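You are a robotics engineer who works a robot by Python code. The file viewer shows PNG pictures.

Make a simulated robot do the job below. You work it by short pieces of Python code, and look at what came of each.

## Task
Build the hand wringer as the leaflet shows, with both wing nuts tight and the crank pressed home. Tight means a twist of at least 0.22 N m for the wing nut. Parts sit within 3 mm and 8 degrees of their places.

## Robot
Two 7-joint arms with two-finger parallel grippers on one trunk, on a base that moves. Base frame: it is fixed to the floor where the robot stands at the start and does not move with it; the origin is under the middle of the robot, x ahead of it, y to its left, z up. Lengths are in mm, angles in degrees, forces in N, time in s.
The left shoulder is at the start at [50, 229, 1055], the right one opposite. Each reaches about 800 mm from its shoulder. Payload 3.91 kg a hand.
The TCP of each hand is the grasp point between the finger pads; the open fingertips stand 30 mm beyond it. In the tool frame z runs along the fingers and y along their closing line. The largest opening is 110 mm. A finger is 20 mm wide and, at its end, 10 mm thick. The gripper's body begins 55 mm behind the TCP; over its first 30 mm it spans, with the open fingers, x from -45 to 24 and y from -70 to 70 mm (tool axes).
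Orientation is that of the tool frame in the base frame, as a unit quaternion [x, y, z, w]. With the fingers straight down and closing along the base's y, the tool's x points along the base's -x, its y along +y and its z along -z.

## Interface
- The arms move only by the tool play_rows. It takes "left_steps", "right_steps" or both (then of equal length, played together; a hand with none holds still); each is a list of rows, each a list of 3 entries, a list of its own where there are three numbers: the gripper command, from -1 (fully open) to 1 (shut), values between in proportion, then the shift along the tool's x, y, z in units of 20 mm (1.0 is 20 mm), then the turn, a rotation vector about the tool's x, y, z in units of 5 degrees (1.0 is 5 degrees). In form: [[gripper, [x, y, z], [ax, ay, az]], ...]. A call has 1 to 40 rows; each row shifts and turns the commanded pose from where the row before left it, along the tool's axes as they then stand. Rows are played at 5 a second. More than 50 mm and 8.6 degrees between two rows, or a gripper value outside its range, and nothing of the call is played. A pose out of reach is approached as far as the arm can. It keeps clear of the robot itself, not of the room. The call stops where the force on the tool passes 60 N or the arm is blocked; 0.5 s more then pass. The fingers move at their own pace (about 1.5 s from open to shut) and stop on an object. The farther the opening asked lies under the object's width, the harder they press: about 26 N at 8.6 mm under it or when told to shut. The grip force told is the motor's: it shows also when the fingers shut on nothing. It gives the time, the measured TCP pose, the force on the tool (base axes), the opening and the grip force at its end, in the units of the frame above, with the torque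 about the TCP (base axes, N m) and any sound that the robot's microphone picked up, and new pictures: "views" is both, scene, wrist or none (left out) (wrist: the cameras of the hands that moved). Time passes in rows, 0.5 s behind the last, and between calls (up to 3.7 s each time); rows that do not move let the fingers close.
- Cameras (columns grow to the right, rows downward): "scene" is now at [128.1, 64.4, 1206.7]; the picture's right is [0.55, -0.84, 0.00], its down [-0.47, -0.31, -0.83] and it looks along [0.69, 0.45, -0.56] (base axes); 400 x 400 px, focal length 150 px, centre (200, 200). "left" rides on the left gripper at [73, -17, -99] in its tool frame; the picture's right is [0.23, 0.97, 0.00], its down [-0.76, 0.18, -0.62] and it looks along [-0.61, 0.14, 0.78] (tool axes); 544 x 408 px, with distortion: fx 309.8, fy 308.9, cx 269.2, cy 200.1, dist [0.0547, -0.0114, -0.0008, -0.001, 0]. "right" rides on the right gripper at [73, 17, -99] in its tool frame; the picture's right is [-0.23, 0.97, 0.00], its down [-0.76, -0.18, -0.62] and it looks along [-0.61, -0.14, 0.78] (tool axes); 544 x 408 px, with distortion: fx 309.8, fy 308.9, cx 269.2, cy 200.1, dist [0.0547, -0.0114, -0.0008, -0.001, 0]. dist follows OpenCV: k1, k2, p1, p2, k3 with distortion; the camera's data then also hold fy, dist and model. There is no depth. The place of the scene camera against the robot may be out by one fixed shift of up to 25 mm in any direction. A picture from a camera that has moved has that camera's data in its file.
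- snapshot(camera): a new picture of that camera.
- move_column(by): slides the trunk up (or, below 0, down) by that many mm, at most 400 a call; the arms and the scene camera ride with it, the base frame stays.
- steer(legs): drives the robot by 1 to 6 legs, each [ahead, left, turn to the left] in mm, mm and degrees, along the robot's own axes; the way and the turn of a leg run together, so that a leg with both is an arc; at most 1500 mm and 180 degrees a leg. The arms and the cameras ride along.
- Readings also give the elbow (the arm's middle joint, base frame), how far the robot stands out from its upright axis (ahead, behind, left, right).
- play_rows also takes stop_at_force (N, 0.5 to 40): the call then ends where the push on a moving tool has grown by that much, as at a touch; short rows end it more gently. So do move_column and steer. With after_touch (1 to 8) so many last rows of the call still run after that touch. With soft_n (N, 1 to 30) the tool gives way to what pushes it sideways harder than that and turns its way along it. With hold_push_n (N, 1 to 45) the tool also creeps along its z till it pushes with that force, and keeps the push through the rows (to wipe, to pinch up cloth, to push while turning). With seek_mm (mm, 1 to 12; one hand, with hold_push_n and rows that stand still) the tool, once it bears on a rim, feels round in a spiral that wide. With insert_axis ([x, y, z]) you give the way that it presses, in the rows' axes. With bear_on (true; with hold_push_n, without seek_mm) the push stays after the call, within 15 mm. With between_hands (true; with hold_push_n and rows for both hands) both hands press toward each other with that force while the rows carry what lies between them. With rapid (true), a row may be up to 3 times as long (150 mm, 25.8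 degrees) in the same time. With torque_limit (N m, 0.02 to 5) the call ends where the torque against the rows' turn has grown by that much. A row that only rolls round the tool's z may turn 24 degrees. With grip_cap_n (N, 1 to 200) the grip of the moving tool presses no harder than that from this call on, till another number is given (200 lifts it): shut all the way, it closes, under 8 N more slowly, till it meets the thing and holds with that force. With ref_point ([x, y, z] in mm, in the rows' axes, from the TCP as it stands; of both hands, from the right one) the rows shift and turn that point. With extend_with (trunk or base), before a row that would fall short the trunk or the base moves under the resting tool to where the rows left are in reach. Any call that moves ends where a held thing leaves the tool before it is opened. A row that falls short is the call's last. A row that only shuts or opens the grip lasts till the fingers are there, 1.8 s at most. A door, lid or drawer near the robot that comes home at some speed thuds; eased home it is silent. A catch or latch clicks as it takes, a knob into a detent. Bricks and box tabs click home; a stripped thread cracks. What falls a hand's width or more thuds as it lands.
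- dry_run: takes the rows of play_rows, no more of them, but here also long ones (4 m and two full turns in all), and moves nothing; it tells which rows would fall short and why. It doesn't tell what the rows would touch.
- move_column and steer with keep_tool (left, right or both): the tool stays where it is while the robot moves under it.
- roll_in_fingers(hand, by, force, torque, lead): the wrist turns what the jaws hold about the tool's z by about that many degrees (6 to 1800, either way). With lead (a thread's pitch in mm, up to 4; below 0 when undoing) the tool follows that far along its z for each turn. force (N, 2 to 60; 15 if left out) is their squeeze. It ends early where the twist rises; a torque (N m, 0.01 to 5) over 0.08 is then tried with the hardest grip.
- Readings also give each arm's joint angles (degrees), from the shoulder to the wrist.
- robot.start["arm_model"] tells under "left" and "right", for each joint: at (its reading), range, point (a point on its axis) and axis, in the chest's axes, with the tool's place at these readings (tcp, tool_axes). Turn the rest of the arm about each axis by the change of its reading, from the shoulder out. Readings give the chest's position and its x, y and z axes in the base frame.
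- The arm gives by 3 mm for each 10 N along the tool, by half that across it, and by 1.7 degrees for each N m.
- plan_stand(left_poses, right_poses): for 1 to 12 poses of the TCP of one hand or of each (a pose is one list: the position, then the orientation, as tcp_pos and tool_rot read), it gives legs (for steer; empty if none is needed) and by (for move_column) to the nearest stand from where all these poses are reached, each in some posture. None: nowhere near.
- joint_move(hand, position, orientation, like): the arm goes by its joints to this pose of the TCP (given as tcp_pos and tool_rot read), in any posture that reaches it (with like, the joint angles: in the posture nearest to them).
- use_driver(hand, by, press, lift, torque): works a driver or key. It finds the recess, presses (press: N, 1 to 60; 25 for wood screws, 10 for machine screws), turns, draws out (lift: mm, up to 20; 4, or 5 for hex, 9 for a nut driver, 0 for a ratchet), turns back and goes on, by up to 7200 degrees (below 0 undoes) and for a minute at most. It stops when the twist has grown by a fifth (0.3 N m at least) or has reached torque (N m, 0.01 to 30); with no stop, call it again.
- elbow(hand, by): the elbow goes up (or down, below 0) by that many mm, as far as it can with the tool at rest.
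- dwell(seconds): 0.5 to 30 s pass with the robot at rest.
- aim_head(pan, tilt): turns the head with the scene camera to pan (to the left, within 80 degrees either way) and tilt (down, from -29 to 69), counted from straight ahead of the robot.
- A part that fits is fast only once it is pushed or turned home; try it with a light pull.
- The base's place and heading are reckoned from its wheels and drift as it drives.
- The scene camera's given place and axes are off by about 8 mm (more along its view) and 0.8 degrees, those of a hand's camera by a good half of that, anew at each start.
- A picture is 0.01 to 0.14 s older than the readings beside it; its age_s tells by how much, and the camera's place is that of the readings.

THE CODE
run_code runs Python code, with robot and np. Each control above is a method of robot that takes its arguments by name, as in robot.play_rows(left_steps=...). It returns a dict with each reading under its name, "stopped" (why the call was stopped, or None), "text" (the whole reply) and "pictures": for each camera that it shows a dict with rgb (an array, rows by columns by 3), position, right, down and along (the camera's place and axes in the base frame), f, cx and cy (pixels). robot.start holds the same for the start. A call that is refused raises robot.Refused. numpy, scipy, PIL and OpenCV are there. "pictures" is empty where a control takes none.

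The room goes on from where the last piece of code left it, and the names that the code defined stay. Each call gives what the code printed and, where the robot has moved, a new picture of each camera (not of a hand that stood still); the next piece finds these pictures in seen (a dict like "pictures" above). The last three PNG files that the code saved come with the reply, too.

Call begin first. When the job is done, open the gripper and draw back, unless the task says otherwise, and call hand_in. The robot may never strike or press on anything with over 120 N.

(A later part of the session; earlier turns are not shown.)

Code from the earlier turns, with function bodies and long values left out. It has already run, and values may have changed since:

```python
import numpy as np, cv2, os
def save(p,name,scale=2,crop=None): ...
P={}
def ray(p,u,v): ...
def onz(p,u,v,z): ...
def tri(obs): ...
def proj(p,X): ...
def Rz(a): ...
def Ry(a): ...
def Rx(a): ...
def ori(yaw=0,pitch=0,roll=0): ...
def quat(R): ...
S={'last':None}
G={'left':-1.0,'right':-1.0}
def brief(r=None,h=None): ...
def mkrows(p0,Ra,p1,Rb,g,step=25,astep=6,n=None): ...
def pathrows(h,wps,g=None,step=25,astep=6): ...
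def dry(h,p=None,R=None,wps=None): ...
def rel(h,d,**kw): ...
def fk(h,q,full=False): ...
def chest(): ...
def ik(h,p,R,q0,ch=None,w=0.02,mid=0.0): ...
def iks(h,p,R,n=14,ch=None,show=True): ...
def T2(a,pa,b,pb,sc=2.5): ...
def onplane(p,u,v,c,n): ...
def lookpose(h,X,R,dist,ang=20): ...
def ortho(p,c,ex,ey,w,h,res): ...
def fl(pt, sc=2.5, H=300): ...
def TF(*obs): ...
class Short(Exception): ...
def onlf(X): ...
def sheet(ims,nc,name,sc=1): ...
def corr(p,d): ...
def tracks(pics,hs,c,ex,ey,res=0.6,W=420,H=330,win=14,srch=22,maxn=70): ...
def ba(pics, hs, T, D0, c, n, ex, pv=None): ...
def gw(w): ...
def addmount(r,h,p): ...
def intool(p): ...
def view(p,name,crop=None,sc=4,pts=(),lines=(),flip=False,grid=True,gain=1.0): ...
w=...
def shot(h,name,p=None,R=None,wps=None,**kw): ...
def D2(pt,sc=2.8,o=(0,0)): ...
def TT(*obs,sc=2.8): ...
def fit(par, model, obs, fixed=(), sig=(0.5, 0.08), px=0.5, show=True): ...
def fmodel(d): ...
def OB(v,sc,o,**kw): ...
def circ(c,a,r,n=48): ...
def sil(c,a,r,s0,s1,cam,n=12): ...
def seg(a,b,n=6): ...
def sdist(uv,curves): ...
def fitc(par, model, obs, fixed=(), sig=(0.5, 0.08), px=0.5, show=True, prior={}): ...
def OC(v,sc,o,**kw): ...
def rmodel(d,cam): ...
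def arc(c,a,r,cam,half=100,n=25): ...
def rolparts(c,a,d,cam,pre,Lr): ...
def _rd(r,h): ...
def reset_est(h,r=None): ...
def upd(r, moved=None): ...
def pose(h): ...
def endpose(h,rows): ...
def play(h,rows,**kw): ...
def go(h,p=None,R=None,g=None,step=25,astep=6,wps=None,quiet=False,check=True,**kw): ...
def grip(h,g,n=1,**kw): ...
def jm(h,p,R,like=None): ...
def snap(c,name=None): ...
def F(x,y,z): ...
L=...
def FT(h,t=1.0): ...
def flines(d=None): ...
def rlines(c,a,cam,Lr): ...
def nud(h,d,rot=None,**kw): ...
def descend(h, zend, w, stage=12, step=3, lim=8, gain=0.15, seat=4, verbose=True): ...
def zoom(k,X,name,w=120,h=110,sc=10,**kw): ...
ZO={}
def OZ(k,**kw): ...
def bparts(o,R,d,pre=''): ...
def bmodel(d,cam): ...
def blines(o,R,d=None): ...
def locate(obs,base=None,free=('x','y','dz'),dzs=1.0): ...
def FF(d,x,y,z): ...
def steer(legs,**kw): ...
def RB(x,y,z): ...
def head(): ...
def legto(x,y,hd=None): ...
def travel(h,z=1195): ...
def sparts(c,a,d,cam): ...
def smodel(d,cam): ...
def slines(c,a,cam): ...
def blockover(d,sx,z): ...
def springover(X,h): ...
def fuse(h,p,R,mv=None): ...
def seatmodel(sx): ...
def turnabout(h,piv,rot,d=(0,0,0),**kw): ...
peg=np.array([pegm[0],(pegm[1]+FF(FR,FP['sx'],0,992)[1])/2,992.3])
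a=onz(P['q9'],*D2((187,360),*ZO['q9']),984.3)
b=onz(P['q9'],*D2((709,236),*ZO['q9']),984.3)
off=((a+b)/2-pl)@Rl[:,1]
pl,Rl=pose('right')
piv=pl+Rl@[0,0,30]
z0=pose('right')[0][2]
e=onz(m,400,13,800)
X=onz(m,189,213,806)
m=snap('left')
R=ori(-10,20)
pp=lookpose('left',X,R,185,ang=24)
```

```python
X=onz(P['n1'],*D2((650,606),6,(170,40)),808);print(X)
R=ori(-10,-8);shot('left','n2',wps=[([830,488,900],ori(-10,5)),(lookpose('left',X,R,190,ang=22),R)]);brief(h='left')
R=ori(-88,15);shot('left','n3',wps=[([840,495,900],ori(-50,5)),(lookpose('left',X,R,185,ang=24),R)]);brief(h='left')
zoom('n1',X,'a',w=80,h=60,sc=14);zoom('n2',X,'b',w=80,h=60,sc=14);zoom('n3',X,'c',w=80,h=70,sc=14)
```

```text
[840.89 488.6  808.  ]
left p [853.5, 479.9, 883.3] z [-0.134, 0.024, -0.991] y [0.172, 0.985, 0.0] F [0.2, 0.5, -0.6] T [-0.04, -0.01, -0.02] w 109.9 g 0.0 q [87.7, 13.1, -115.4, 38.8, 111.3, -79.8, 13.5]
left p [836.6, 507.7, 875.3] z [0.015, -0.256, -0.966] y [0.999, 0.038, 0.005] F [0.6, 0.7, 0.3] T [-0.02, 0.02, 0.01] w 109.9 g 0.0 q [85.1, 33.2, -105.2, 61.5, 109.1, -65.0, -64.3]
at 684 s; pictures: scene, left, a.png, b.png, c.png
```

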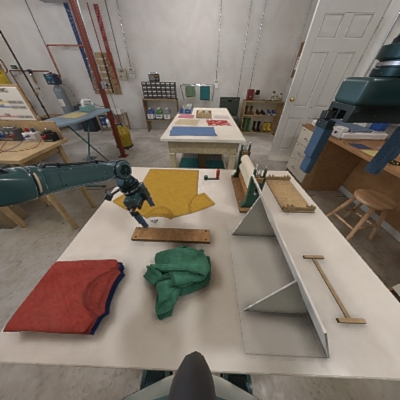

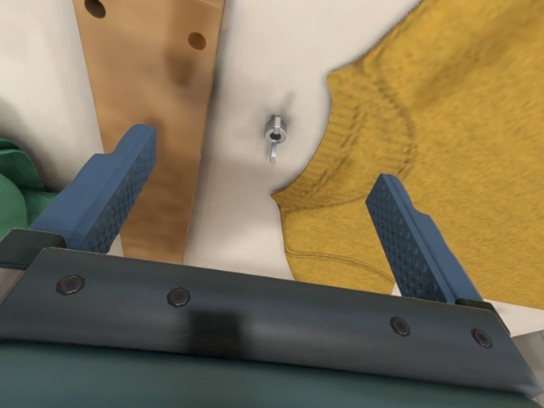

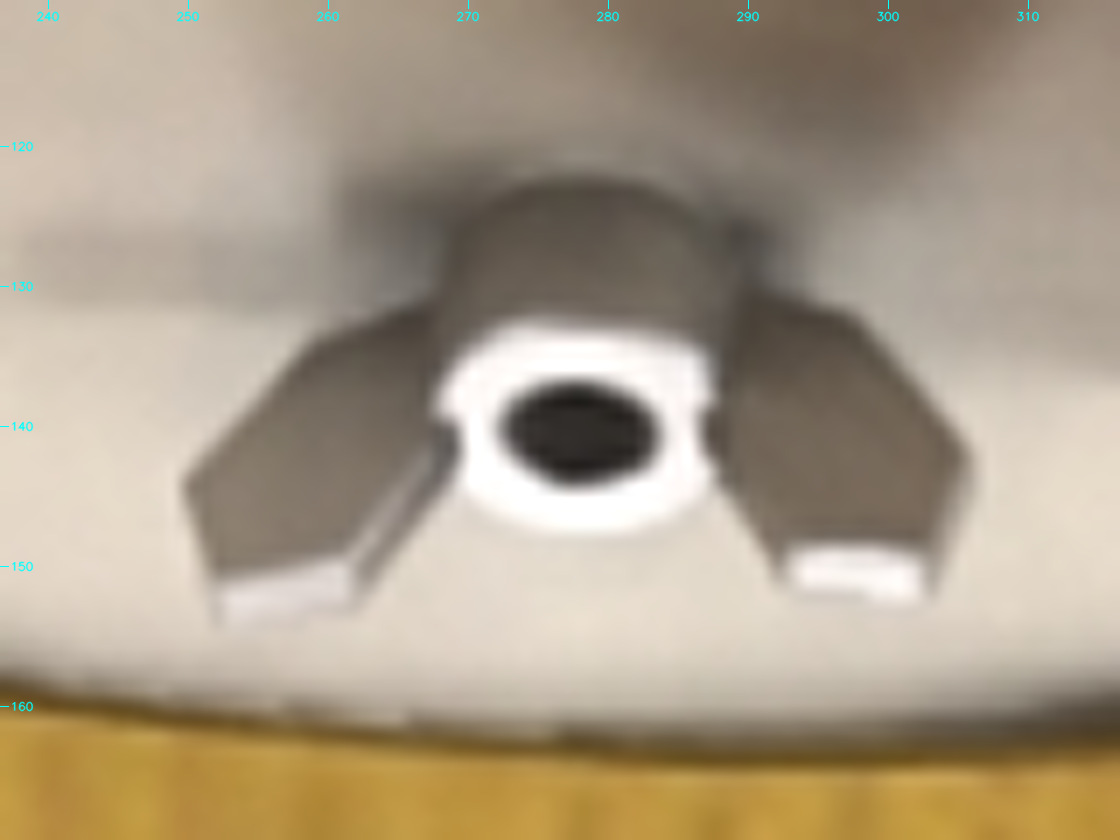

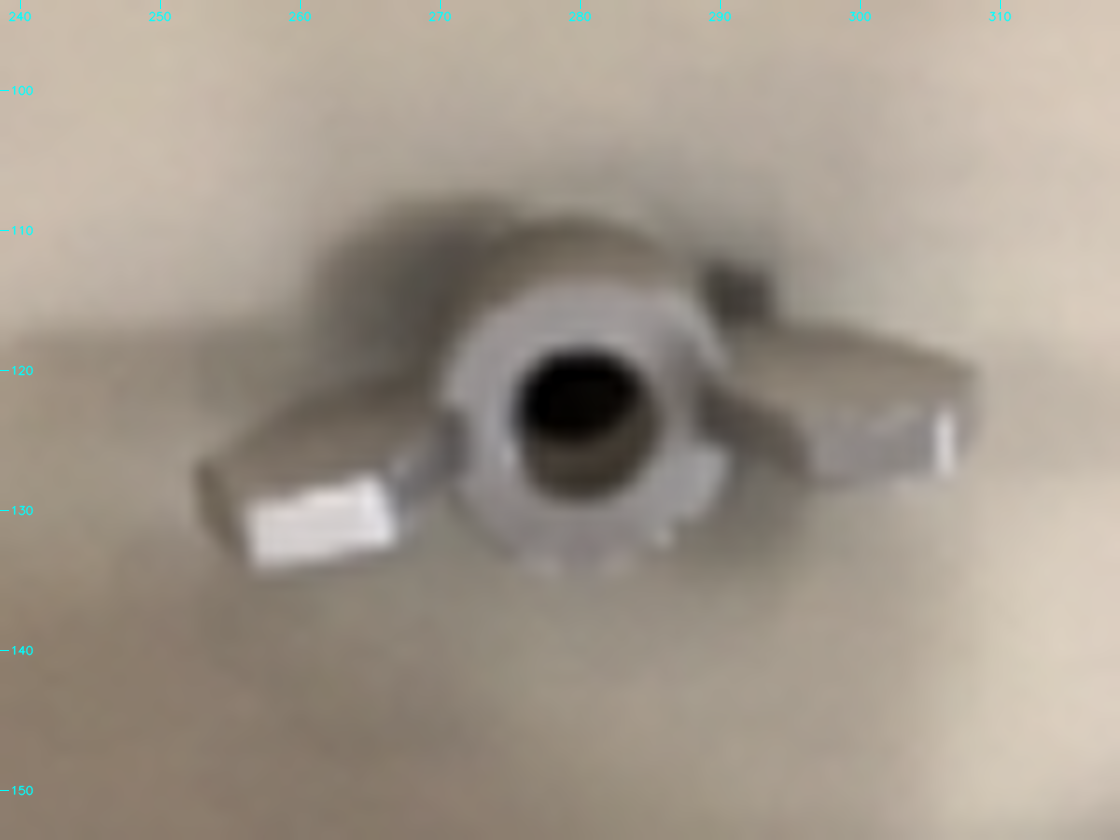

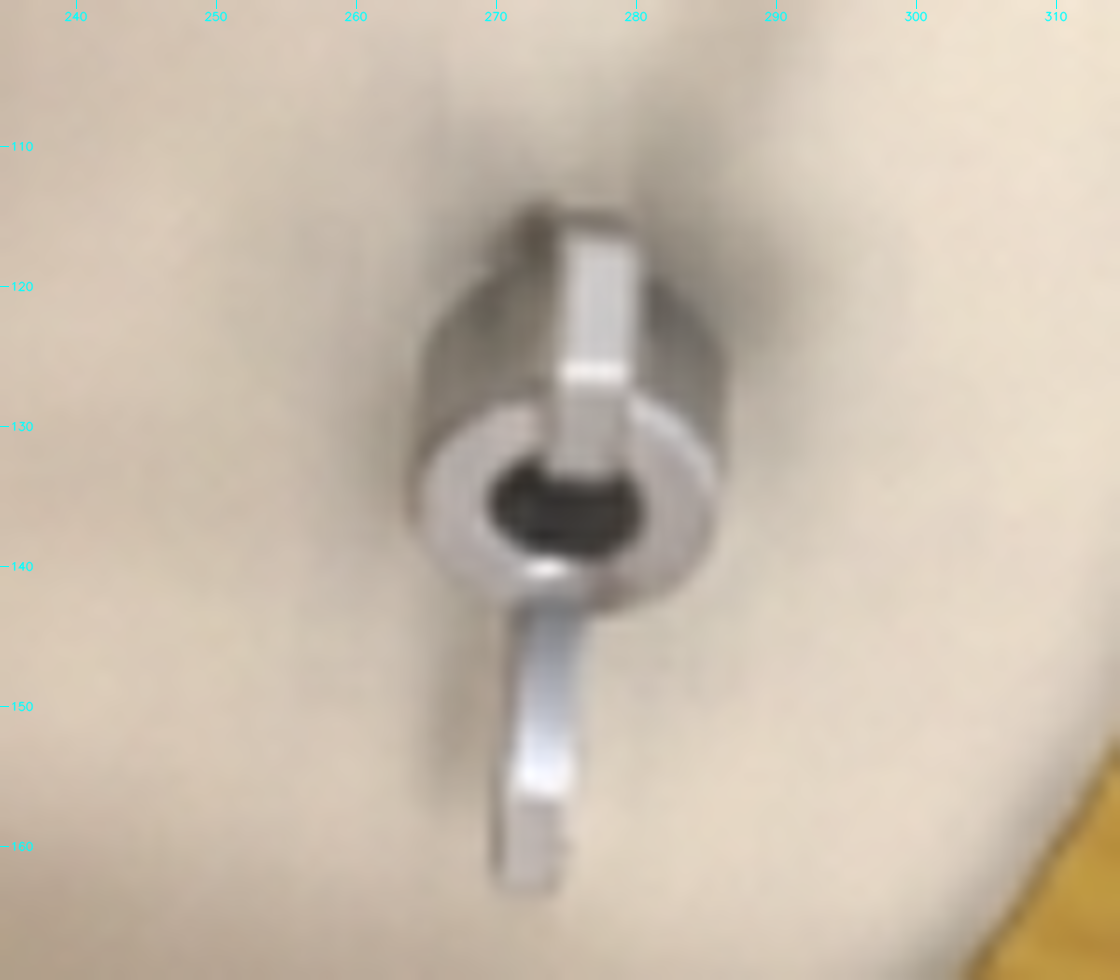

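```python
def nparts(o,R,d,cam):
    T=lambda *v:R@np.array(v,float)+o;M={'hole':T(0,0,d['hh']),'hub':sil(o,R[:,2],d['rh'],0,d['hh'],cam),'hubb':[arc(o,R[:,2],d['rh'],cam)],'hubt':[circ(T(0,0,d['hh']),R[:,2],d['rh'])],'holec':[circ(T(0,0,d['hh']),R[:,2],d['ri'])]}
    for W,sx in(('P',1),('N',-1)):
        for Fc,sy in(('p',1),('m',-1)):
            for k in('tip','to','ti','lo'): M[W+Fc+k]=T(sx*d[k+'x'],sy*d['t'],d[k+'z'])
    return M
def nmodel(d,cam): return nparts(np.array([d['x'],d['y'],d['z']]),Rz(d['yaw']),d,cam)
obs=OZ('n1',Pptip=(972,458),Ppto=(925,555),Ppti=(790,545),Pplo=(852,313),Nptip=(181,484),Npto=(212,580),Npti=(350,558),Nplo=(315,347),hole=(580,433),hubb=[(580,175)],hubt=[(575,535)],holec=[(498,433),(662,433)])
obs+=OZ('n2',hole=(588,424),Npto=(243,510),Npti=(380,478),Nmto=(255,573),Nmti=(397,548),Nptip=(195,467),Ppto=(958,410),Ppti=(803,425),Pmto=(957,475),Pmti=(805,490),Pptip=(978,370),hubt=[(590,570),(590,280)],hubb=[(575,215)],holec=[(515,424),(660,424)])
obs+=OZ('n3',hole=(566,507),Ppto=(563,240),Pmto=(637,245),Ppti=(560,368),Pmti=(630,372),Npti=(508,790),Nmti=(573,793),Npto=(499,885),Nmto=(560,890),hub=[(415,500),(722,500),(420,380),(728,380)])
NP=fitc(dict(x=841,y=488,z=800,yaw=85,hh=8,rh=6,ri=3.3,t=1.4,tipx=16,tipz=13,tox=14.5,toz=17,tix=9,tiz=16,lox=10,loz=4),nmodel,obs)
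def nlines(o,R,cam):
    M=nparts(np.array(o,float),R,NP,cam);L=M['hub']+M['hubb']+M['hubt']+M['holec']
    for W in 'PN':
        for Fc in 'pm': L.append(np.array([M[W+Fc+k] for k in('lo','tip','to','ti')]))
    return L
```

```text
x=840.85(0.47), y=489.09(0.39), z=798.72(0.90), yaw=99.79(0.29), hh=9.33(0.55), rh=6.64(0.15), ri=3.41(0.17), t=1.41(0.08), tipx=17.04(0.17), tipz=12.33(0.54), tox=15.45(0.16), toz=17.50(0.53), tix=9.45(0.16), tiz=16.70(0.53), lox=11.80(0.23), loz=4.17(0.56)
rms px 1.48 [('n3', 'Ppto', [0.1, 6.6]), ('n3', 'Pmto', [-0.1, 6.7]), ('n3', 'Ppti', [-0.6, 4.9]), ('n3', 'Pmti', [-0.7, 5.1]), ('n3', 'Npti', [0.2, -1.6]), ('n3', 'Nmti', [0.1, -1.3]), ('n3', 'hub', [1.5])]
at 684 s; pictures: none, as the robot has not moved
```

```python
oN=np.array([NP['x'],NP['y'],NP['z']]);Rn=ori(NP['yaw']-180,0)
shot('left','n4',oN+[0,0,58],Rn,g=gw(21));grip('left',gw(21),2);snap('left','n4');brief(h='left')
zoom('n4',oN+[0,0,8],'a',w=100,h=90,sc=12,lines=nlines(oN,Rz(NP['yaw']),P['n4']['position']))
zoom('n4',oN+[0,0,8],'b',w=100,h=90,sc=12)
```

```text
left p [841.6, 488.7, 858.6] z [0.002, -0.001, -1.0] y [0.985, 0.173, 0.001] F [0.0, 0.4, -0.4] T [-0.02, 0.01, -0.02] w 42.1 g 0.0 q [87.2, 22.6, -113.3, 56.8, 101.6, -68.2, -47.0]
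  > left joints allow a turn about the tool's z of: [120.0, -220.0]
at 688 s; pictures: scene, left, a.png, b.png
```

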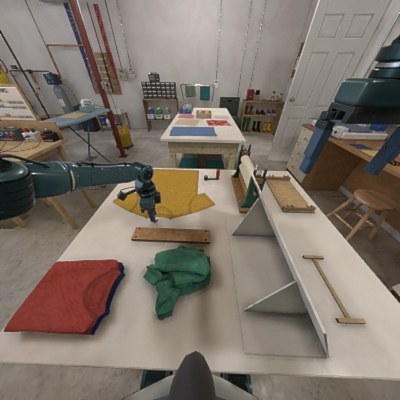

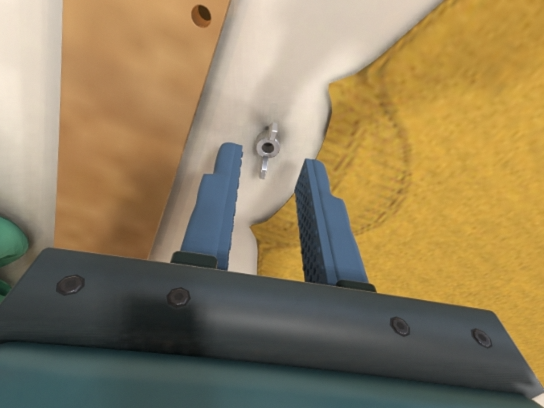

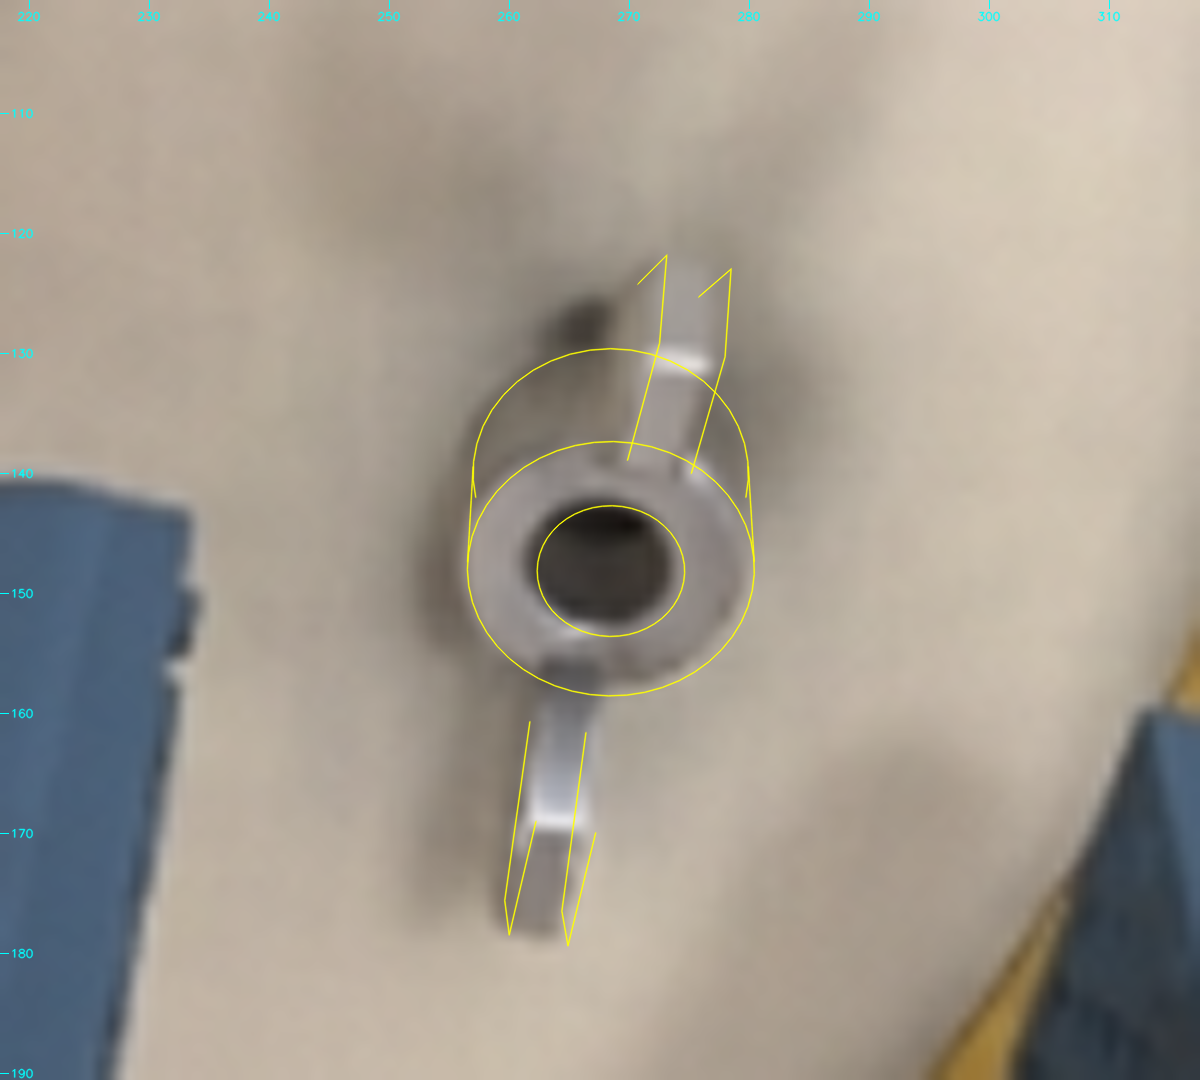

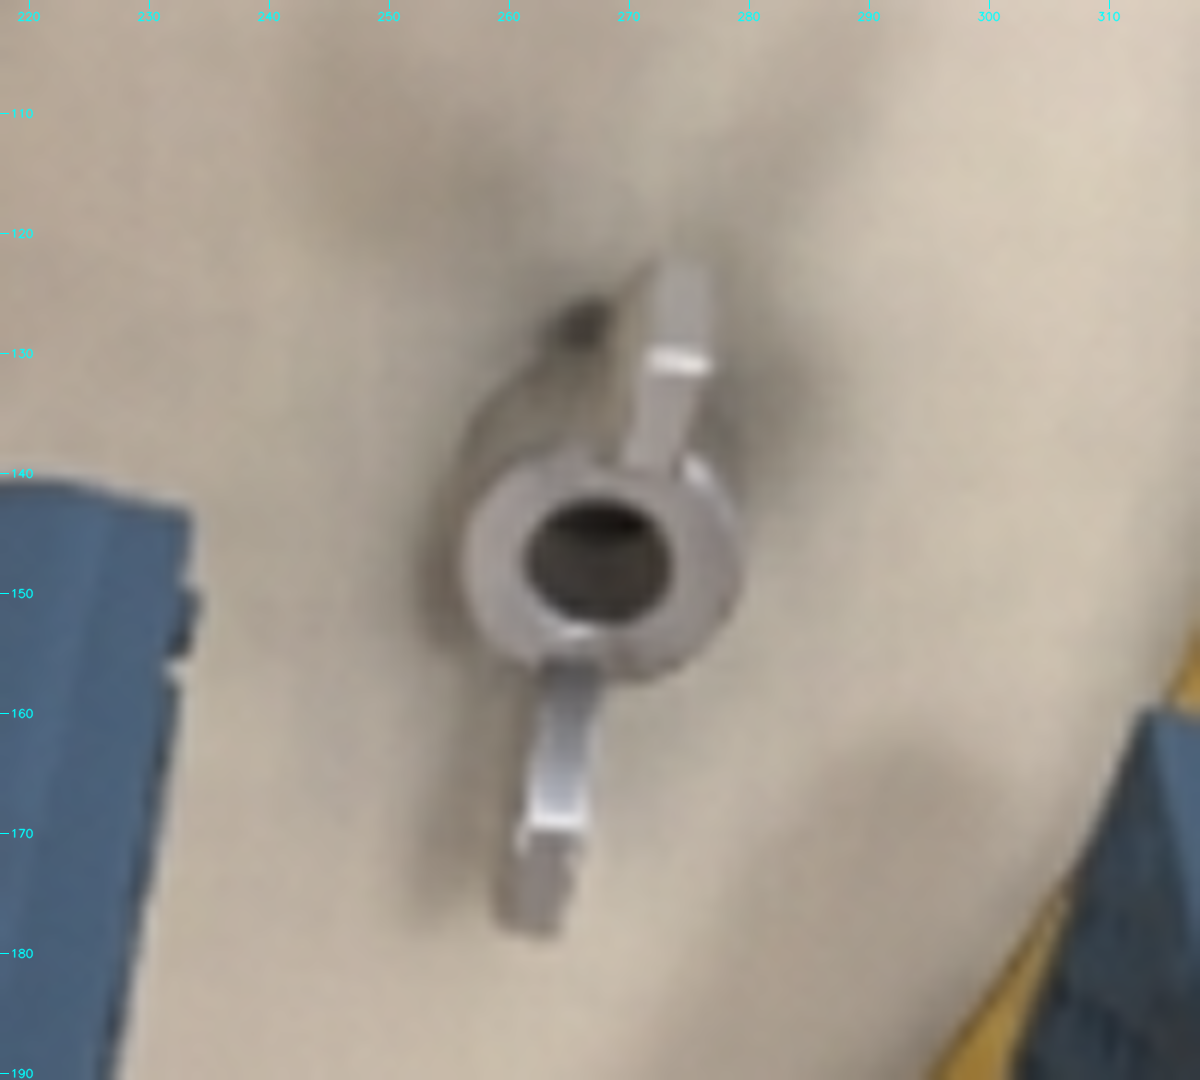

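```python
import inspect, time
r=upd(robot.dwell(seconds=0.5));brief(r,'left');print(pose('left'))
p=snap('left','n5')
oN2=oN+np.array([-0.6,0.4,0])
zoom('n5',oN+[0,0,10],'a.png',w=160,h=140,sc=7,lines=nlines(oN2,Rz(NP['yaw']),p['position']))
view(p,'b.png',sc=2)
```

```text
left p [841.6, 488.5, 858.6] z [0.002, -0.001, -1.0] y [0.985, 0.173, 0.001] F [0.3, 0.4, 1.1] T [0.03, -0.02, 0.03] w 21.6 g 0.0 q [87.2, 22.6, -113.3, 56.8, 101.6, -68.2, -47.0]
(array([841.46, 489.05, 857.37]), array([[-0.17,  0.99,  0.  ],
       [ 0.99,  0.17, -0.  ],
       [-0.  ,  0.  , -1.  ]]))
at 689 s; pictures: scene, left, a.png.png, b.png.png
```

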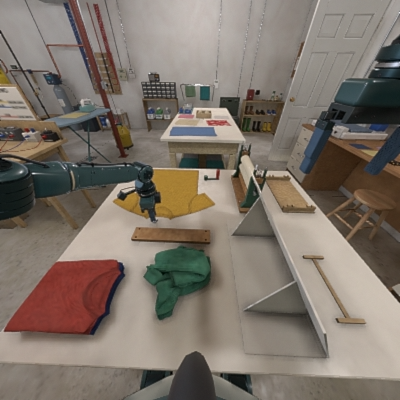

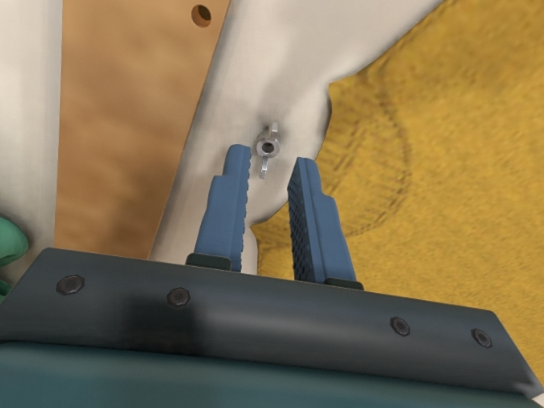

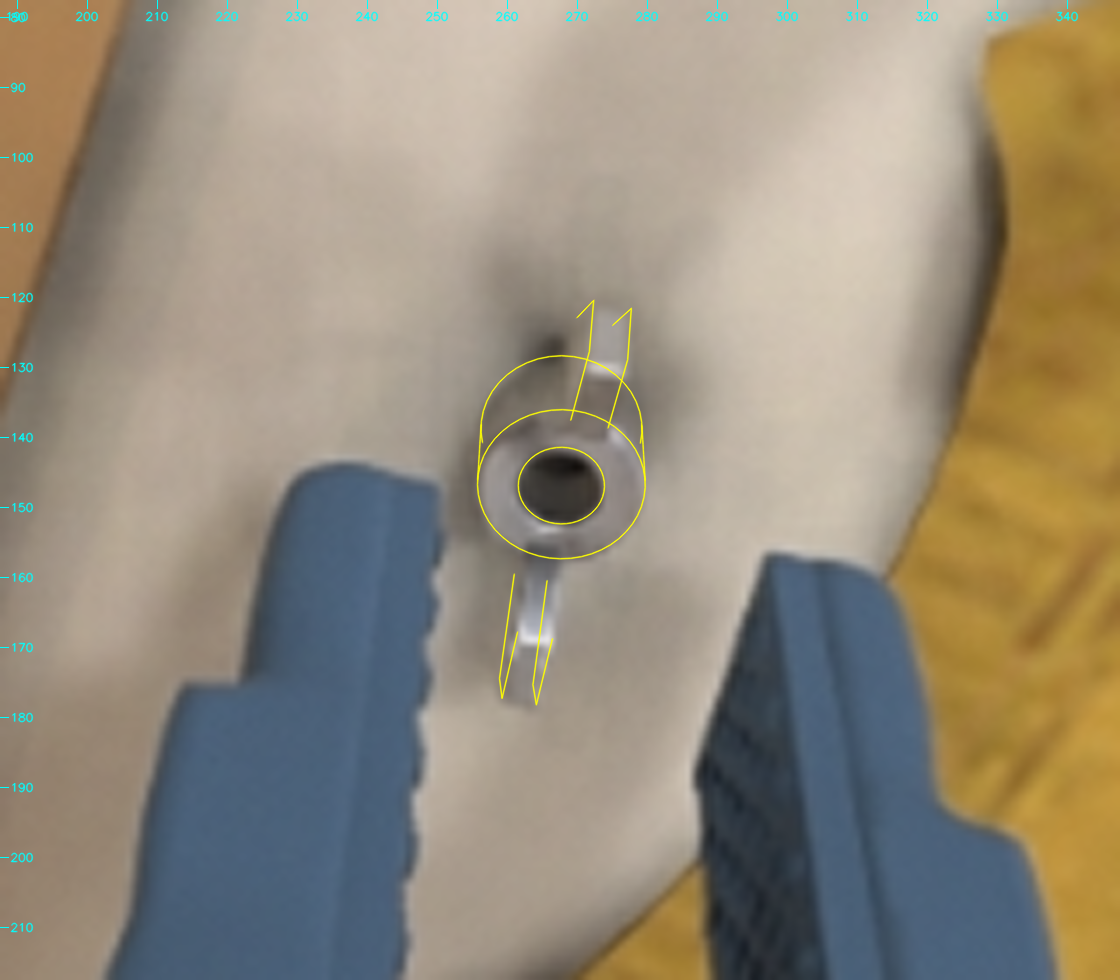

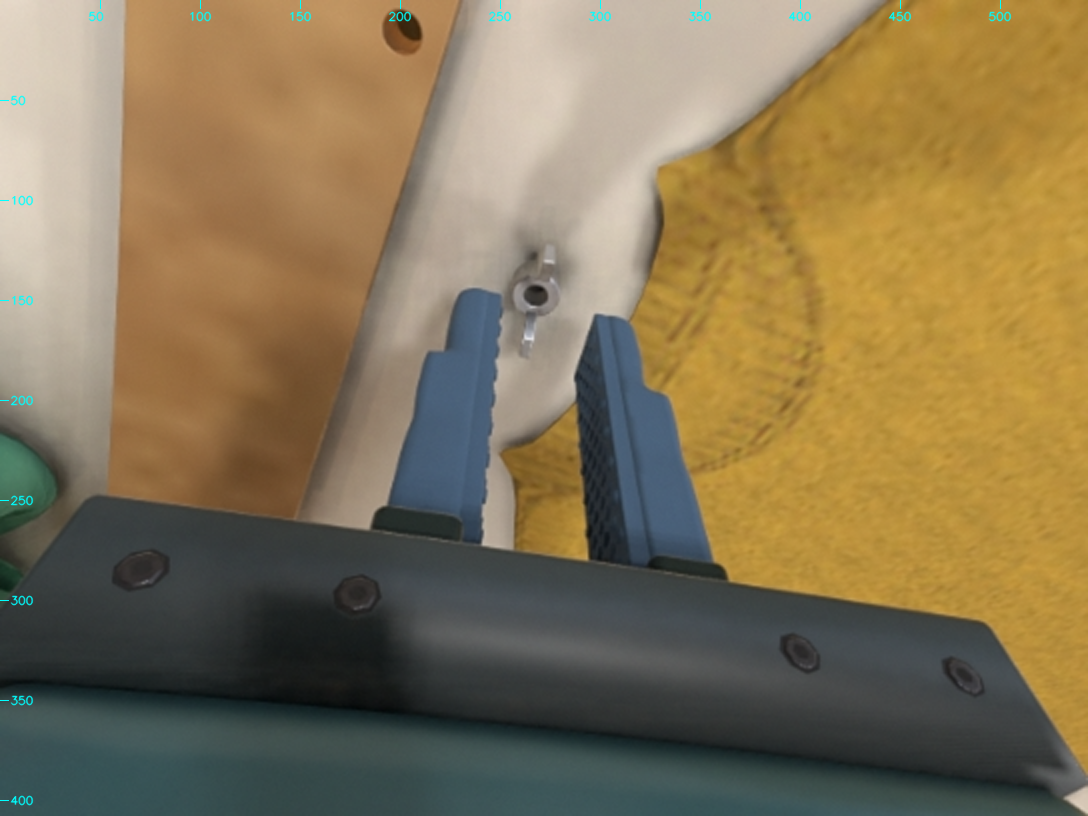

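```python
r=go('left',[oN2[0],oN2[1],842],Rn,step=6,astep=2,stop_at_force=6)
r=upd(robot.dwell(seconds=0.5));print(pose('left')[0])
p=snap('left','n6')
zoom('n6',oN+[0,0,10],'a',w=130,h=120,sc=8,lines=nlines(oN2,Rz(NP['yaw']),p['position']))
```

```text
left p [838.8, 489.9, 842.4] z [0.002, -0.001, -1.0] y [0.985, 0.173, 0.001] F [0.1, 0.2, -0.1] T [0.01, 0.04, -0.01] w 21.6 g 0.1 q [85.4, 22.4, -113.3, 56.0, 100.8, -66.9, -47.1]
  > left joints allow a turn about the tool's z of: [120.0, -220.0]
[839.98 489.58 842.07]
at 690 s; pictures: scene, left, a.png
```

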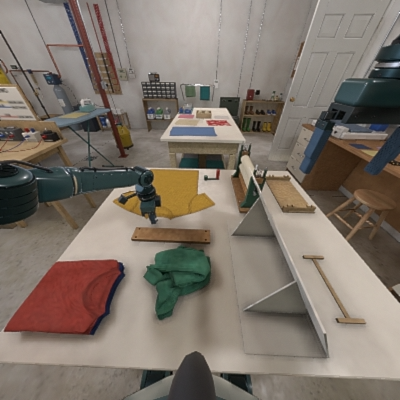

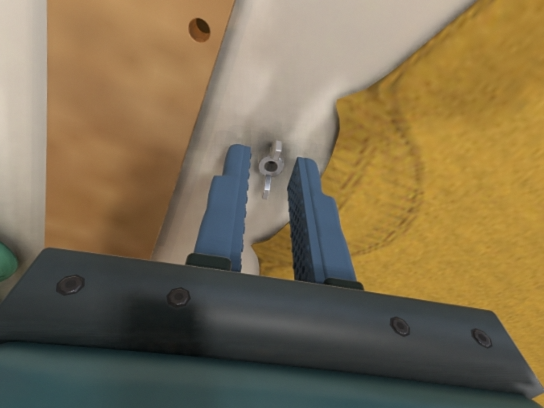

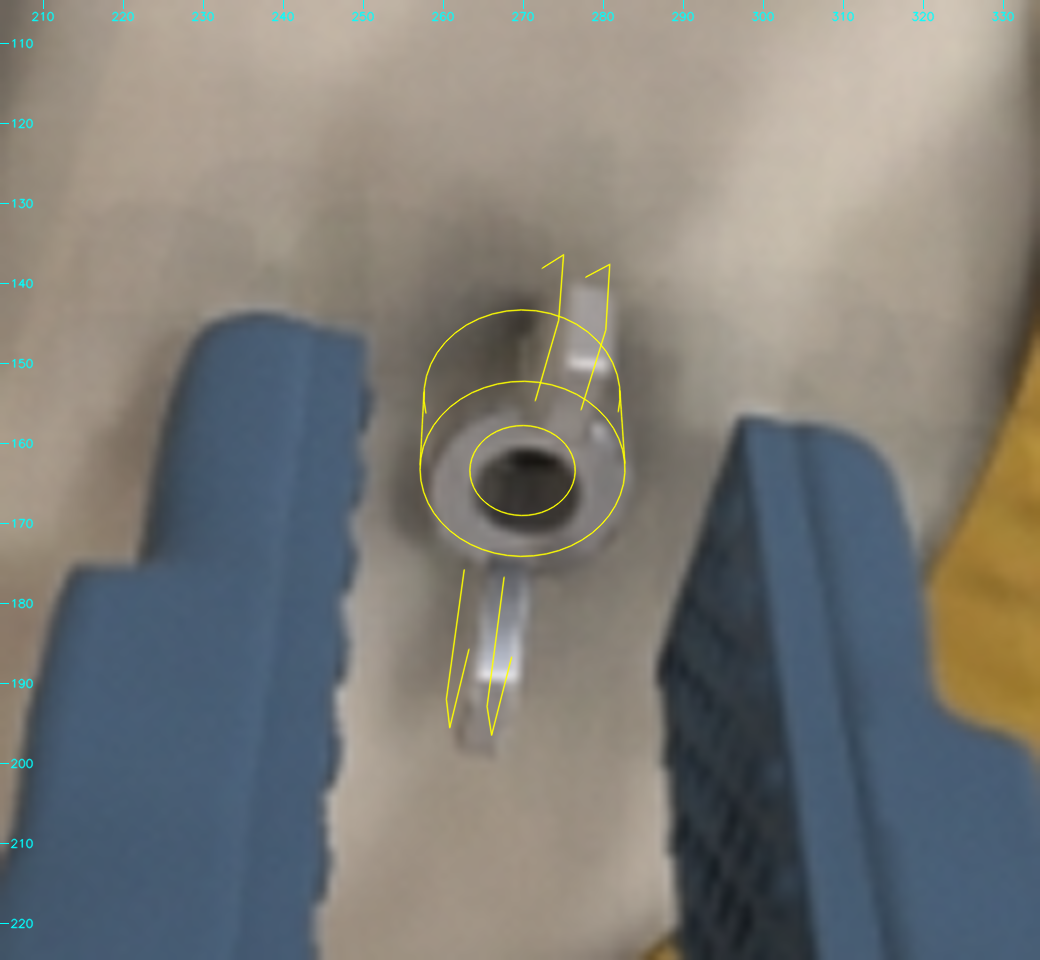

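```python
Rt=pose('left')[1]
r=nud('left',Rt[:,0]*0.8+[0,0,-9],step=2,stop_at_force=6); print(r['stopped'],pose('left')[0],FT('left',0.6))
for i in range(8):
    r=nud('left',[0,0,-1.0],step=1);f,t=FT('left',0.6);print(pose('left')[0],f,t)
    if f[2]>2.5: break
p=snap('left','n7')
zoom('n7',oN+[0,0,10],'a',w=130,h=120,sc=8,lines=nlines(oN2,Rz(NP['yaw']),p['position']))
```

```text
None [839.84 490.37 833.09] (array([-0.1, -0.2, -0.3]), array([-0.02, -0.04,  0.01]))
[839.75 490.39 832.36] [ 0.1 -0.5 -0.1] [-0.01  0.02  0.01]
[839.74 490.5  831.3 ] [-0.6 -0.2 -0.7] [0.01 0.02 0.01]
[839.56 490.36 830.34] [ 0.1 -0.2  0.6] [0.   0.03 0.01]
[839.45 490.45 829.37] [ 0.5 -0.6 -0.2] [ 0.02 -0.01 -0.03]
[839.4  490.48 828.44] [0.  0.5 1.9] [-0.04  0.02 -0.04]
[839.4  490.48 827.44] [0.2 0.8 5.4] [-0.01  0.05  0.01]
at 699 s; pictures: scene, left, a.png
```

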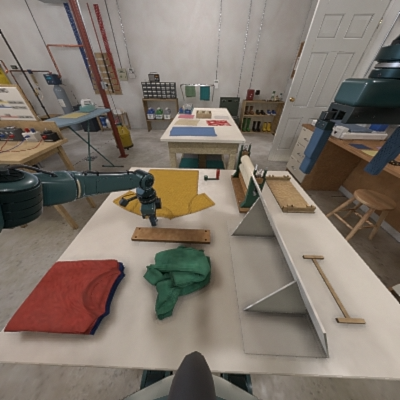

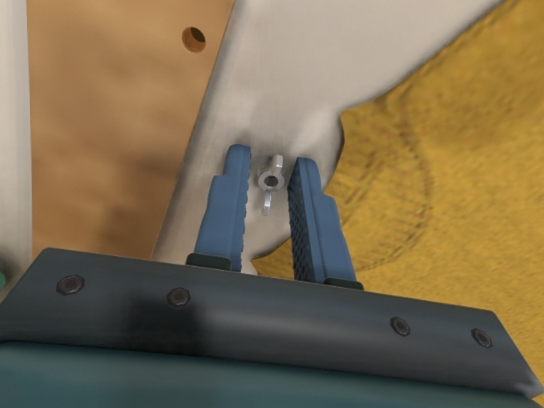

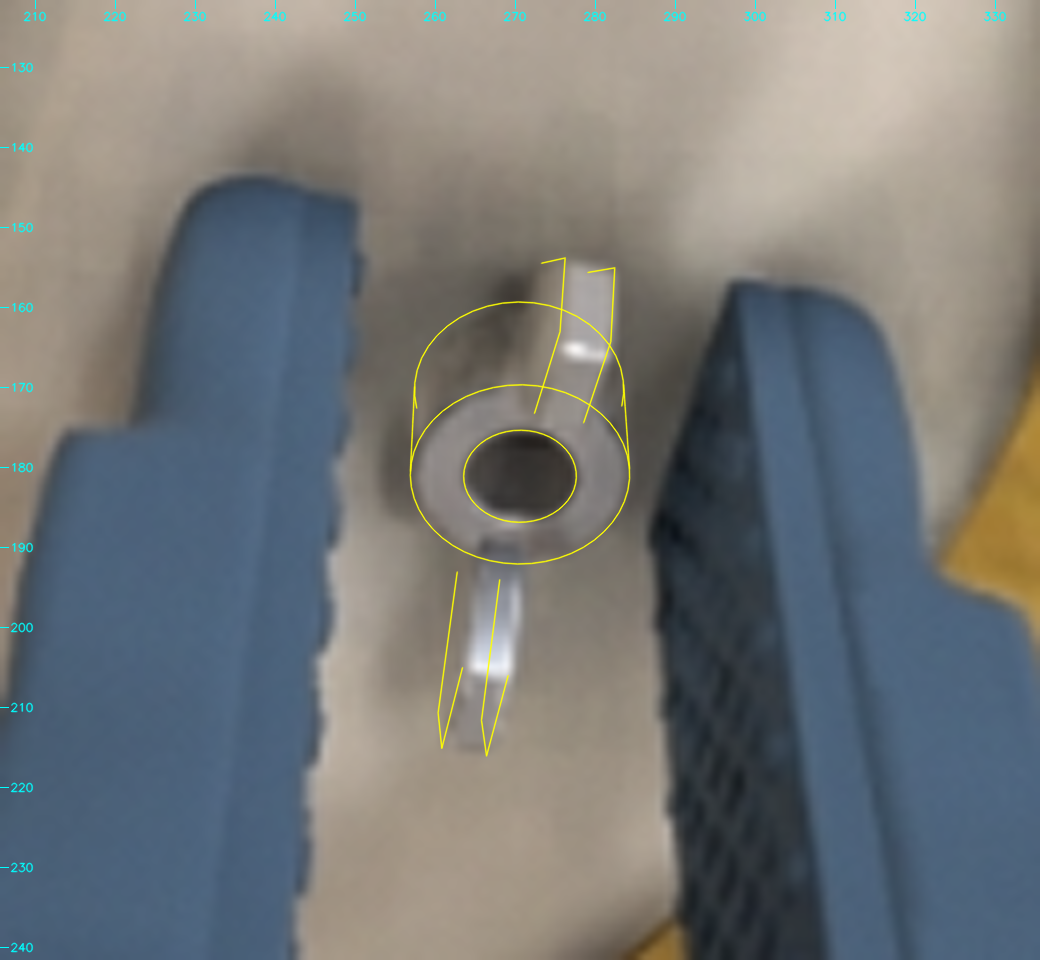

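```python
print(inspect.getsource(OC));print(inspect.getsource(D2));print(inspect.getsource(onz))
q=intool(P['n7']);P['t']=q
uv=D2((521,476),*ZO['n7']);print(uv,onz(q,uv,30-9.33))
w=21.6/2
L=[]
for s in(1,-1):
    for zt in(30,):
        L.append(np.array([[10,s*w,-10],[10,s*w,zt],[-10,s*w,zt],[-10,s*w,-10]]))
        L.append(np.array([[10,s*w,zt],[10,s*(w+10),zt]]))
L+=nlines([0,0,30],np.diag([1,-1,-1.]),q['position'])
zoom('t',np.array([0,0,20.]),'a',w=130,h=120,sc=8,lines=L)
```

```text
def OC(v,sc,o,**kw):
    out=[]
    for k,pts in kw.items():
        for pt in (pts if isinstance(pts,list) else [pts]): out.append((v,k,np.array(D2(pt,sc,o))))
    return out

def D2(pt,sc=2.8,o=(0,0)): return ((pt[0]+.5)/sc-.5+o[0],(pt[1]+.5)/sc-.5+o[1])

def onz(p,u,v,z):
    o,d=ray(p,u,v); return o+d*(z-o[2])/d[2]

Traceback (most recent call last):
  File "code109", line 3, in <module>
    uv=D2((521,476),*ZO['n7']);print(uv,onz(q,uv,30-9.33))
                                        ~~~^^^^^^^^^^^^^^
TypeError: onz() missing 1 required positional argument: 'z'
at 699 s; pictures: none, as the robot has not moved
```

```python
uv=D2((521,476),*ZO['n7']);print(uv,onz(q,*uv,30-9.33))
w=21.6/2
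L=[]
for s in(1,-1):
    for zt in(30,):
        L.append(np.array([[10,s*w,-10],[10,s*w,zt],[-10,s*w,zt],[-10,s*w,-10]]))
        L.append(np.array([[10,s*w,zt],[10,s*(w+10),zt]]))
L+=nlines([0,0,30],np.diag([1,-1,-1.]),q['position'])
zoom('t',np.array([0,0,20.]),'a',w=130,h=120,sc=8,lines=L)
```

```text
(270.6875, 181.0625) [-1.89  0.96 20.67]
at 699 s; pictures: a.png
```

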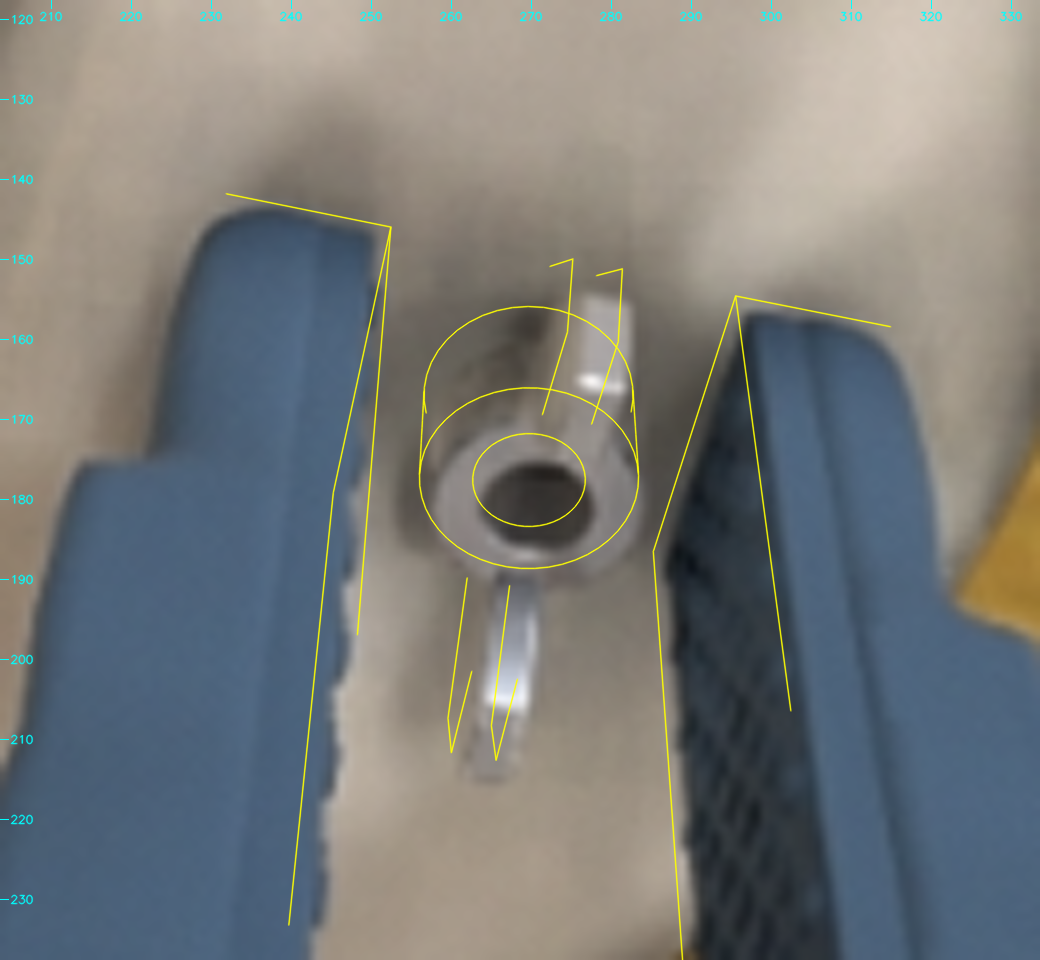

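```python
p0,Rt=pose('left')
r=nud('left',[0,0,831.5-p0[2]],step=2)
r=nud('left',-1.15*Rt[:,0]+0.8*Rt[:,1],step=1)
r=upd(robot.dwell(seconds=0.5))
p=snap('left','n8');q=intool(p);P['t']=q
zoom('t',np.array([0,0,20.]),'a',w=100,h=100,sc=8,lines=nlines([0,0,31.2],np.diag([1,-1,-1.]),q['position']))
r=grip('left',1,3,grip_cap_n=10);G['left']=1;brief(r,'left')
print(FT('left',1.0))
p=snap('left','n9');q=intool(p);P['t']=q
zoom('t',np.array([0,0,20.]),'b',w=100,h=100,sc=8,lines=nlines([0,0,31.2],np.diag([1,-1,-1.]),q['position']))
```

```text
left p [839.8, 490.5, 832.4] z [0.003, 0.0, -1.0] y [0.985, 0.173, 0.003] F [0.3, -0.3, 0.0] T [0.0, 0.0, -0.02] w 12.3 g 9.3 q [83.9, 21.7, -112.8, 54.5, 100.3, -66.3, -47.7]
  > left joints allow a turn about the tool's z of: [120.0, -220.0]
(array([0.4, 0.2, 0.3]), array([ 0.02, -0.02,  0.03]))
at 704 s; pictures: scene, left, a.png, b.png
```

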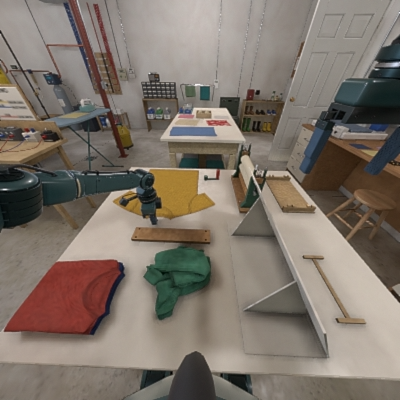

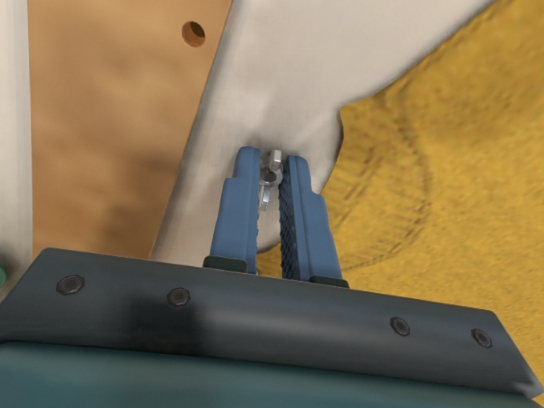

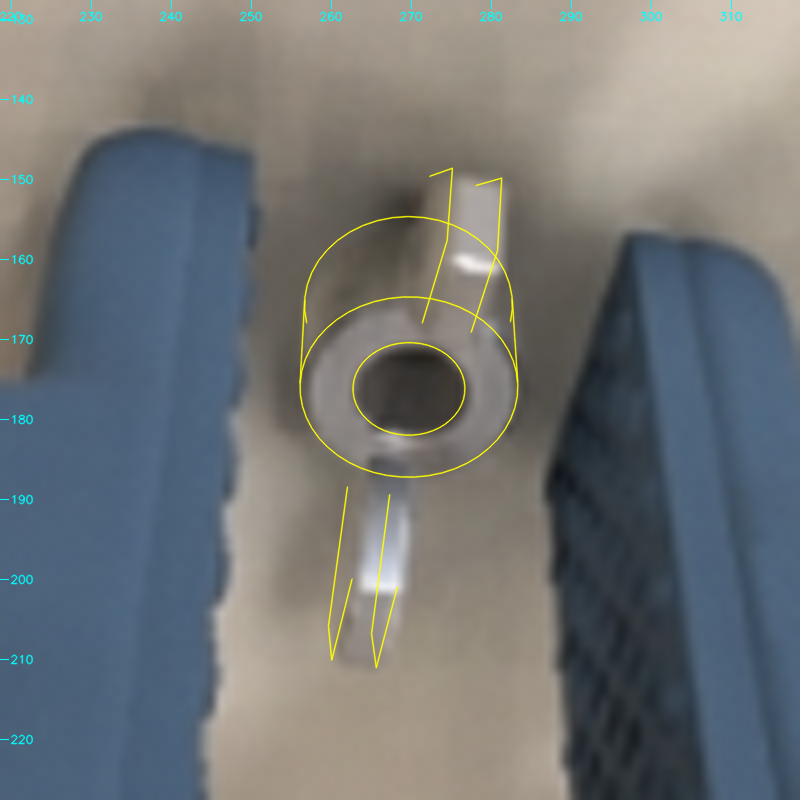

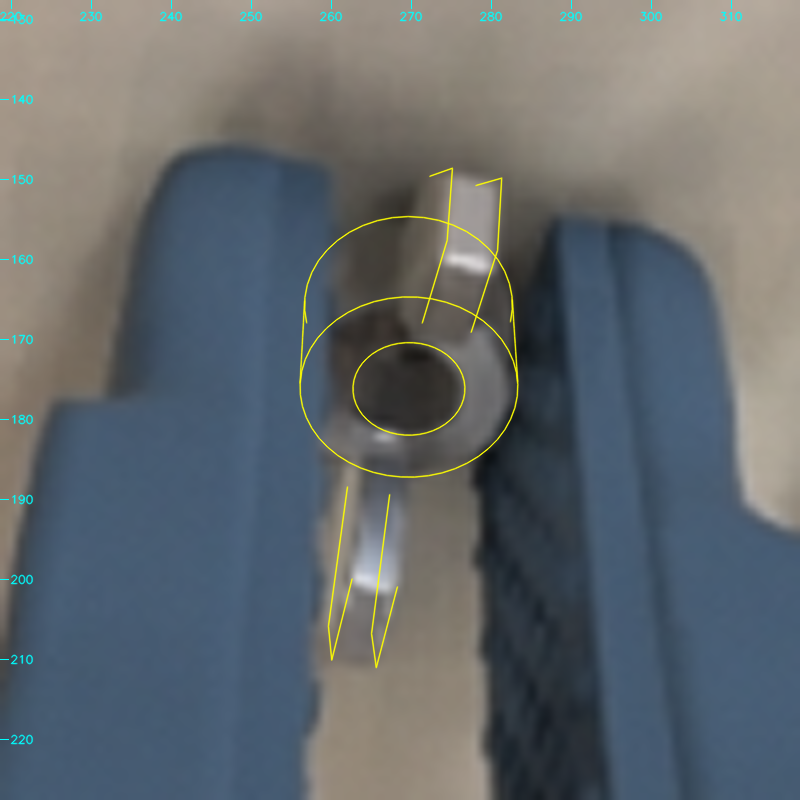

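```python
r=nud('left',[0,0,12],step=4)
r=rel('left',[0,0,170],step=20)
p=snap('left','nA');q=intool(p);P['t']=q
zoom('t',np.array([0,0,20.]),'b',w=100,h=100,sc=8,lines=nlines([0,0,31.2],np.diag([1,-1,-1.]),q['position']))
print(S['last']['text'])
```

```text
left p [839.8, 489.8, 1013.5] z [0.003, 0.0, -1.0] y [0.985, 0.173, 0.003] F [-0.2, 0.0, 0.6] T [-0.02, 0.0, -0.02] w 12.3 g 9.5 q [103.6, 26.3, -110.7, 63.7, 107.5, -82.7, -45.4]
  > left joints allow a turn about the tool's z of: [120.0, -220.0]
clock: 706.9
left_tcp_pos: [839.8, 489.8, 1013.5]
left_tool_rot: [0.643, 0.766, 0.001, 0.001]
left_force: [-0.2, 0.0, 0.6]
left_ft_torque: [-0.02, 0.0, -0.02]
left_width: 12.3
left_finger_force: 9.5
left_joint angles: [103.6, 26.3, -110.7, 63.7, 107.5, -82.7, -45.4]
left_elbow: [585.4, 643.2, 1234.4]
right_tcp_pos: [646.5, 43.7, 1195.5]
right_tool_rot: [0.007, 1.0, -0.003, -0.001]
right_force: [-0.7, 0.7, -0.4]
right_ft_torque: [0.01, -0.02, 0.01]
right_width: 110.0
right_finger_force: 0.0
right_joint angles: [122.3, 53.4, -91.6, 103.3, 115.0, -108.9, 53.8]
right_elbow: [464.8, -170.9, 1278.3]
left joints allow a turn about the tool's z of: [120.0, -220.0]
trunk travel left (down, up): [-395.0, 108.0]
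robot x, y, heading: [246.4, 296.8, -0.9]
stands out: [647.0, 295.0, 421.0, 529.0]
chest position: [249.3, 297.9, 1174.7]
chest axes: [[0.9999, -0.0121, 0.0], [0.0121, 0.9999, 0.0], [0.0, 0.0, 1.0]]
head pan, tilt: [0.0, 39.9]
at 707 s; pictures: scene, left, b.png
```

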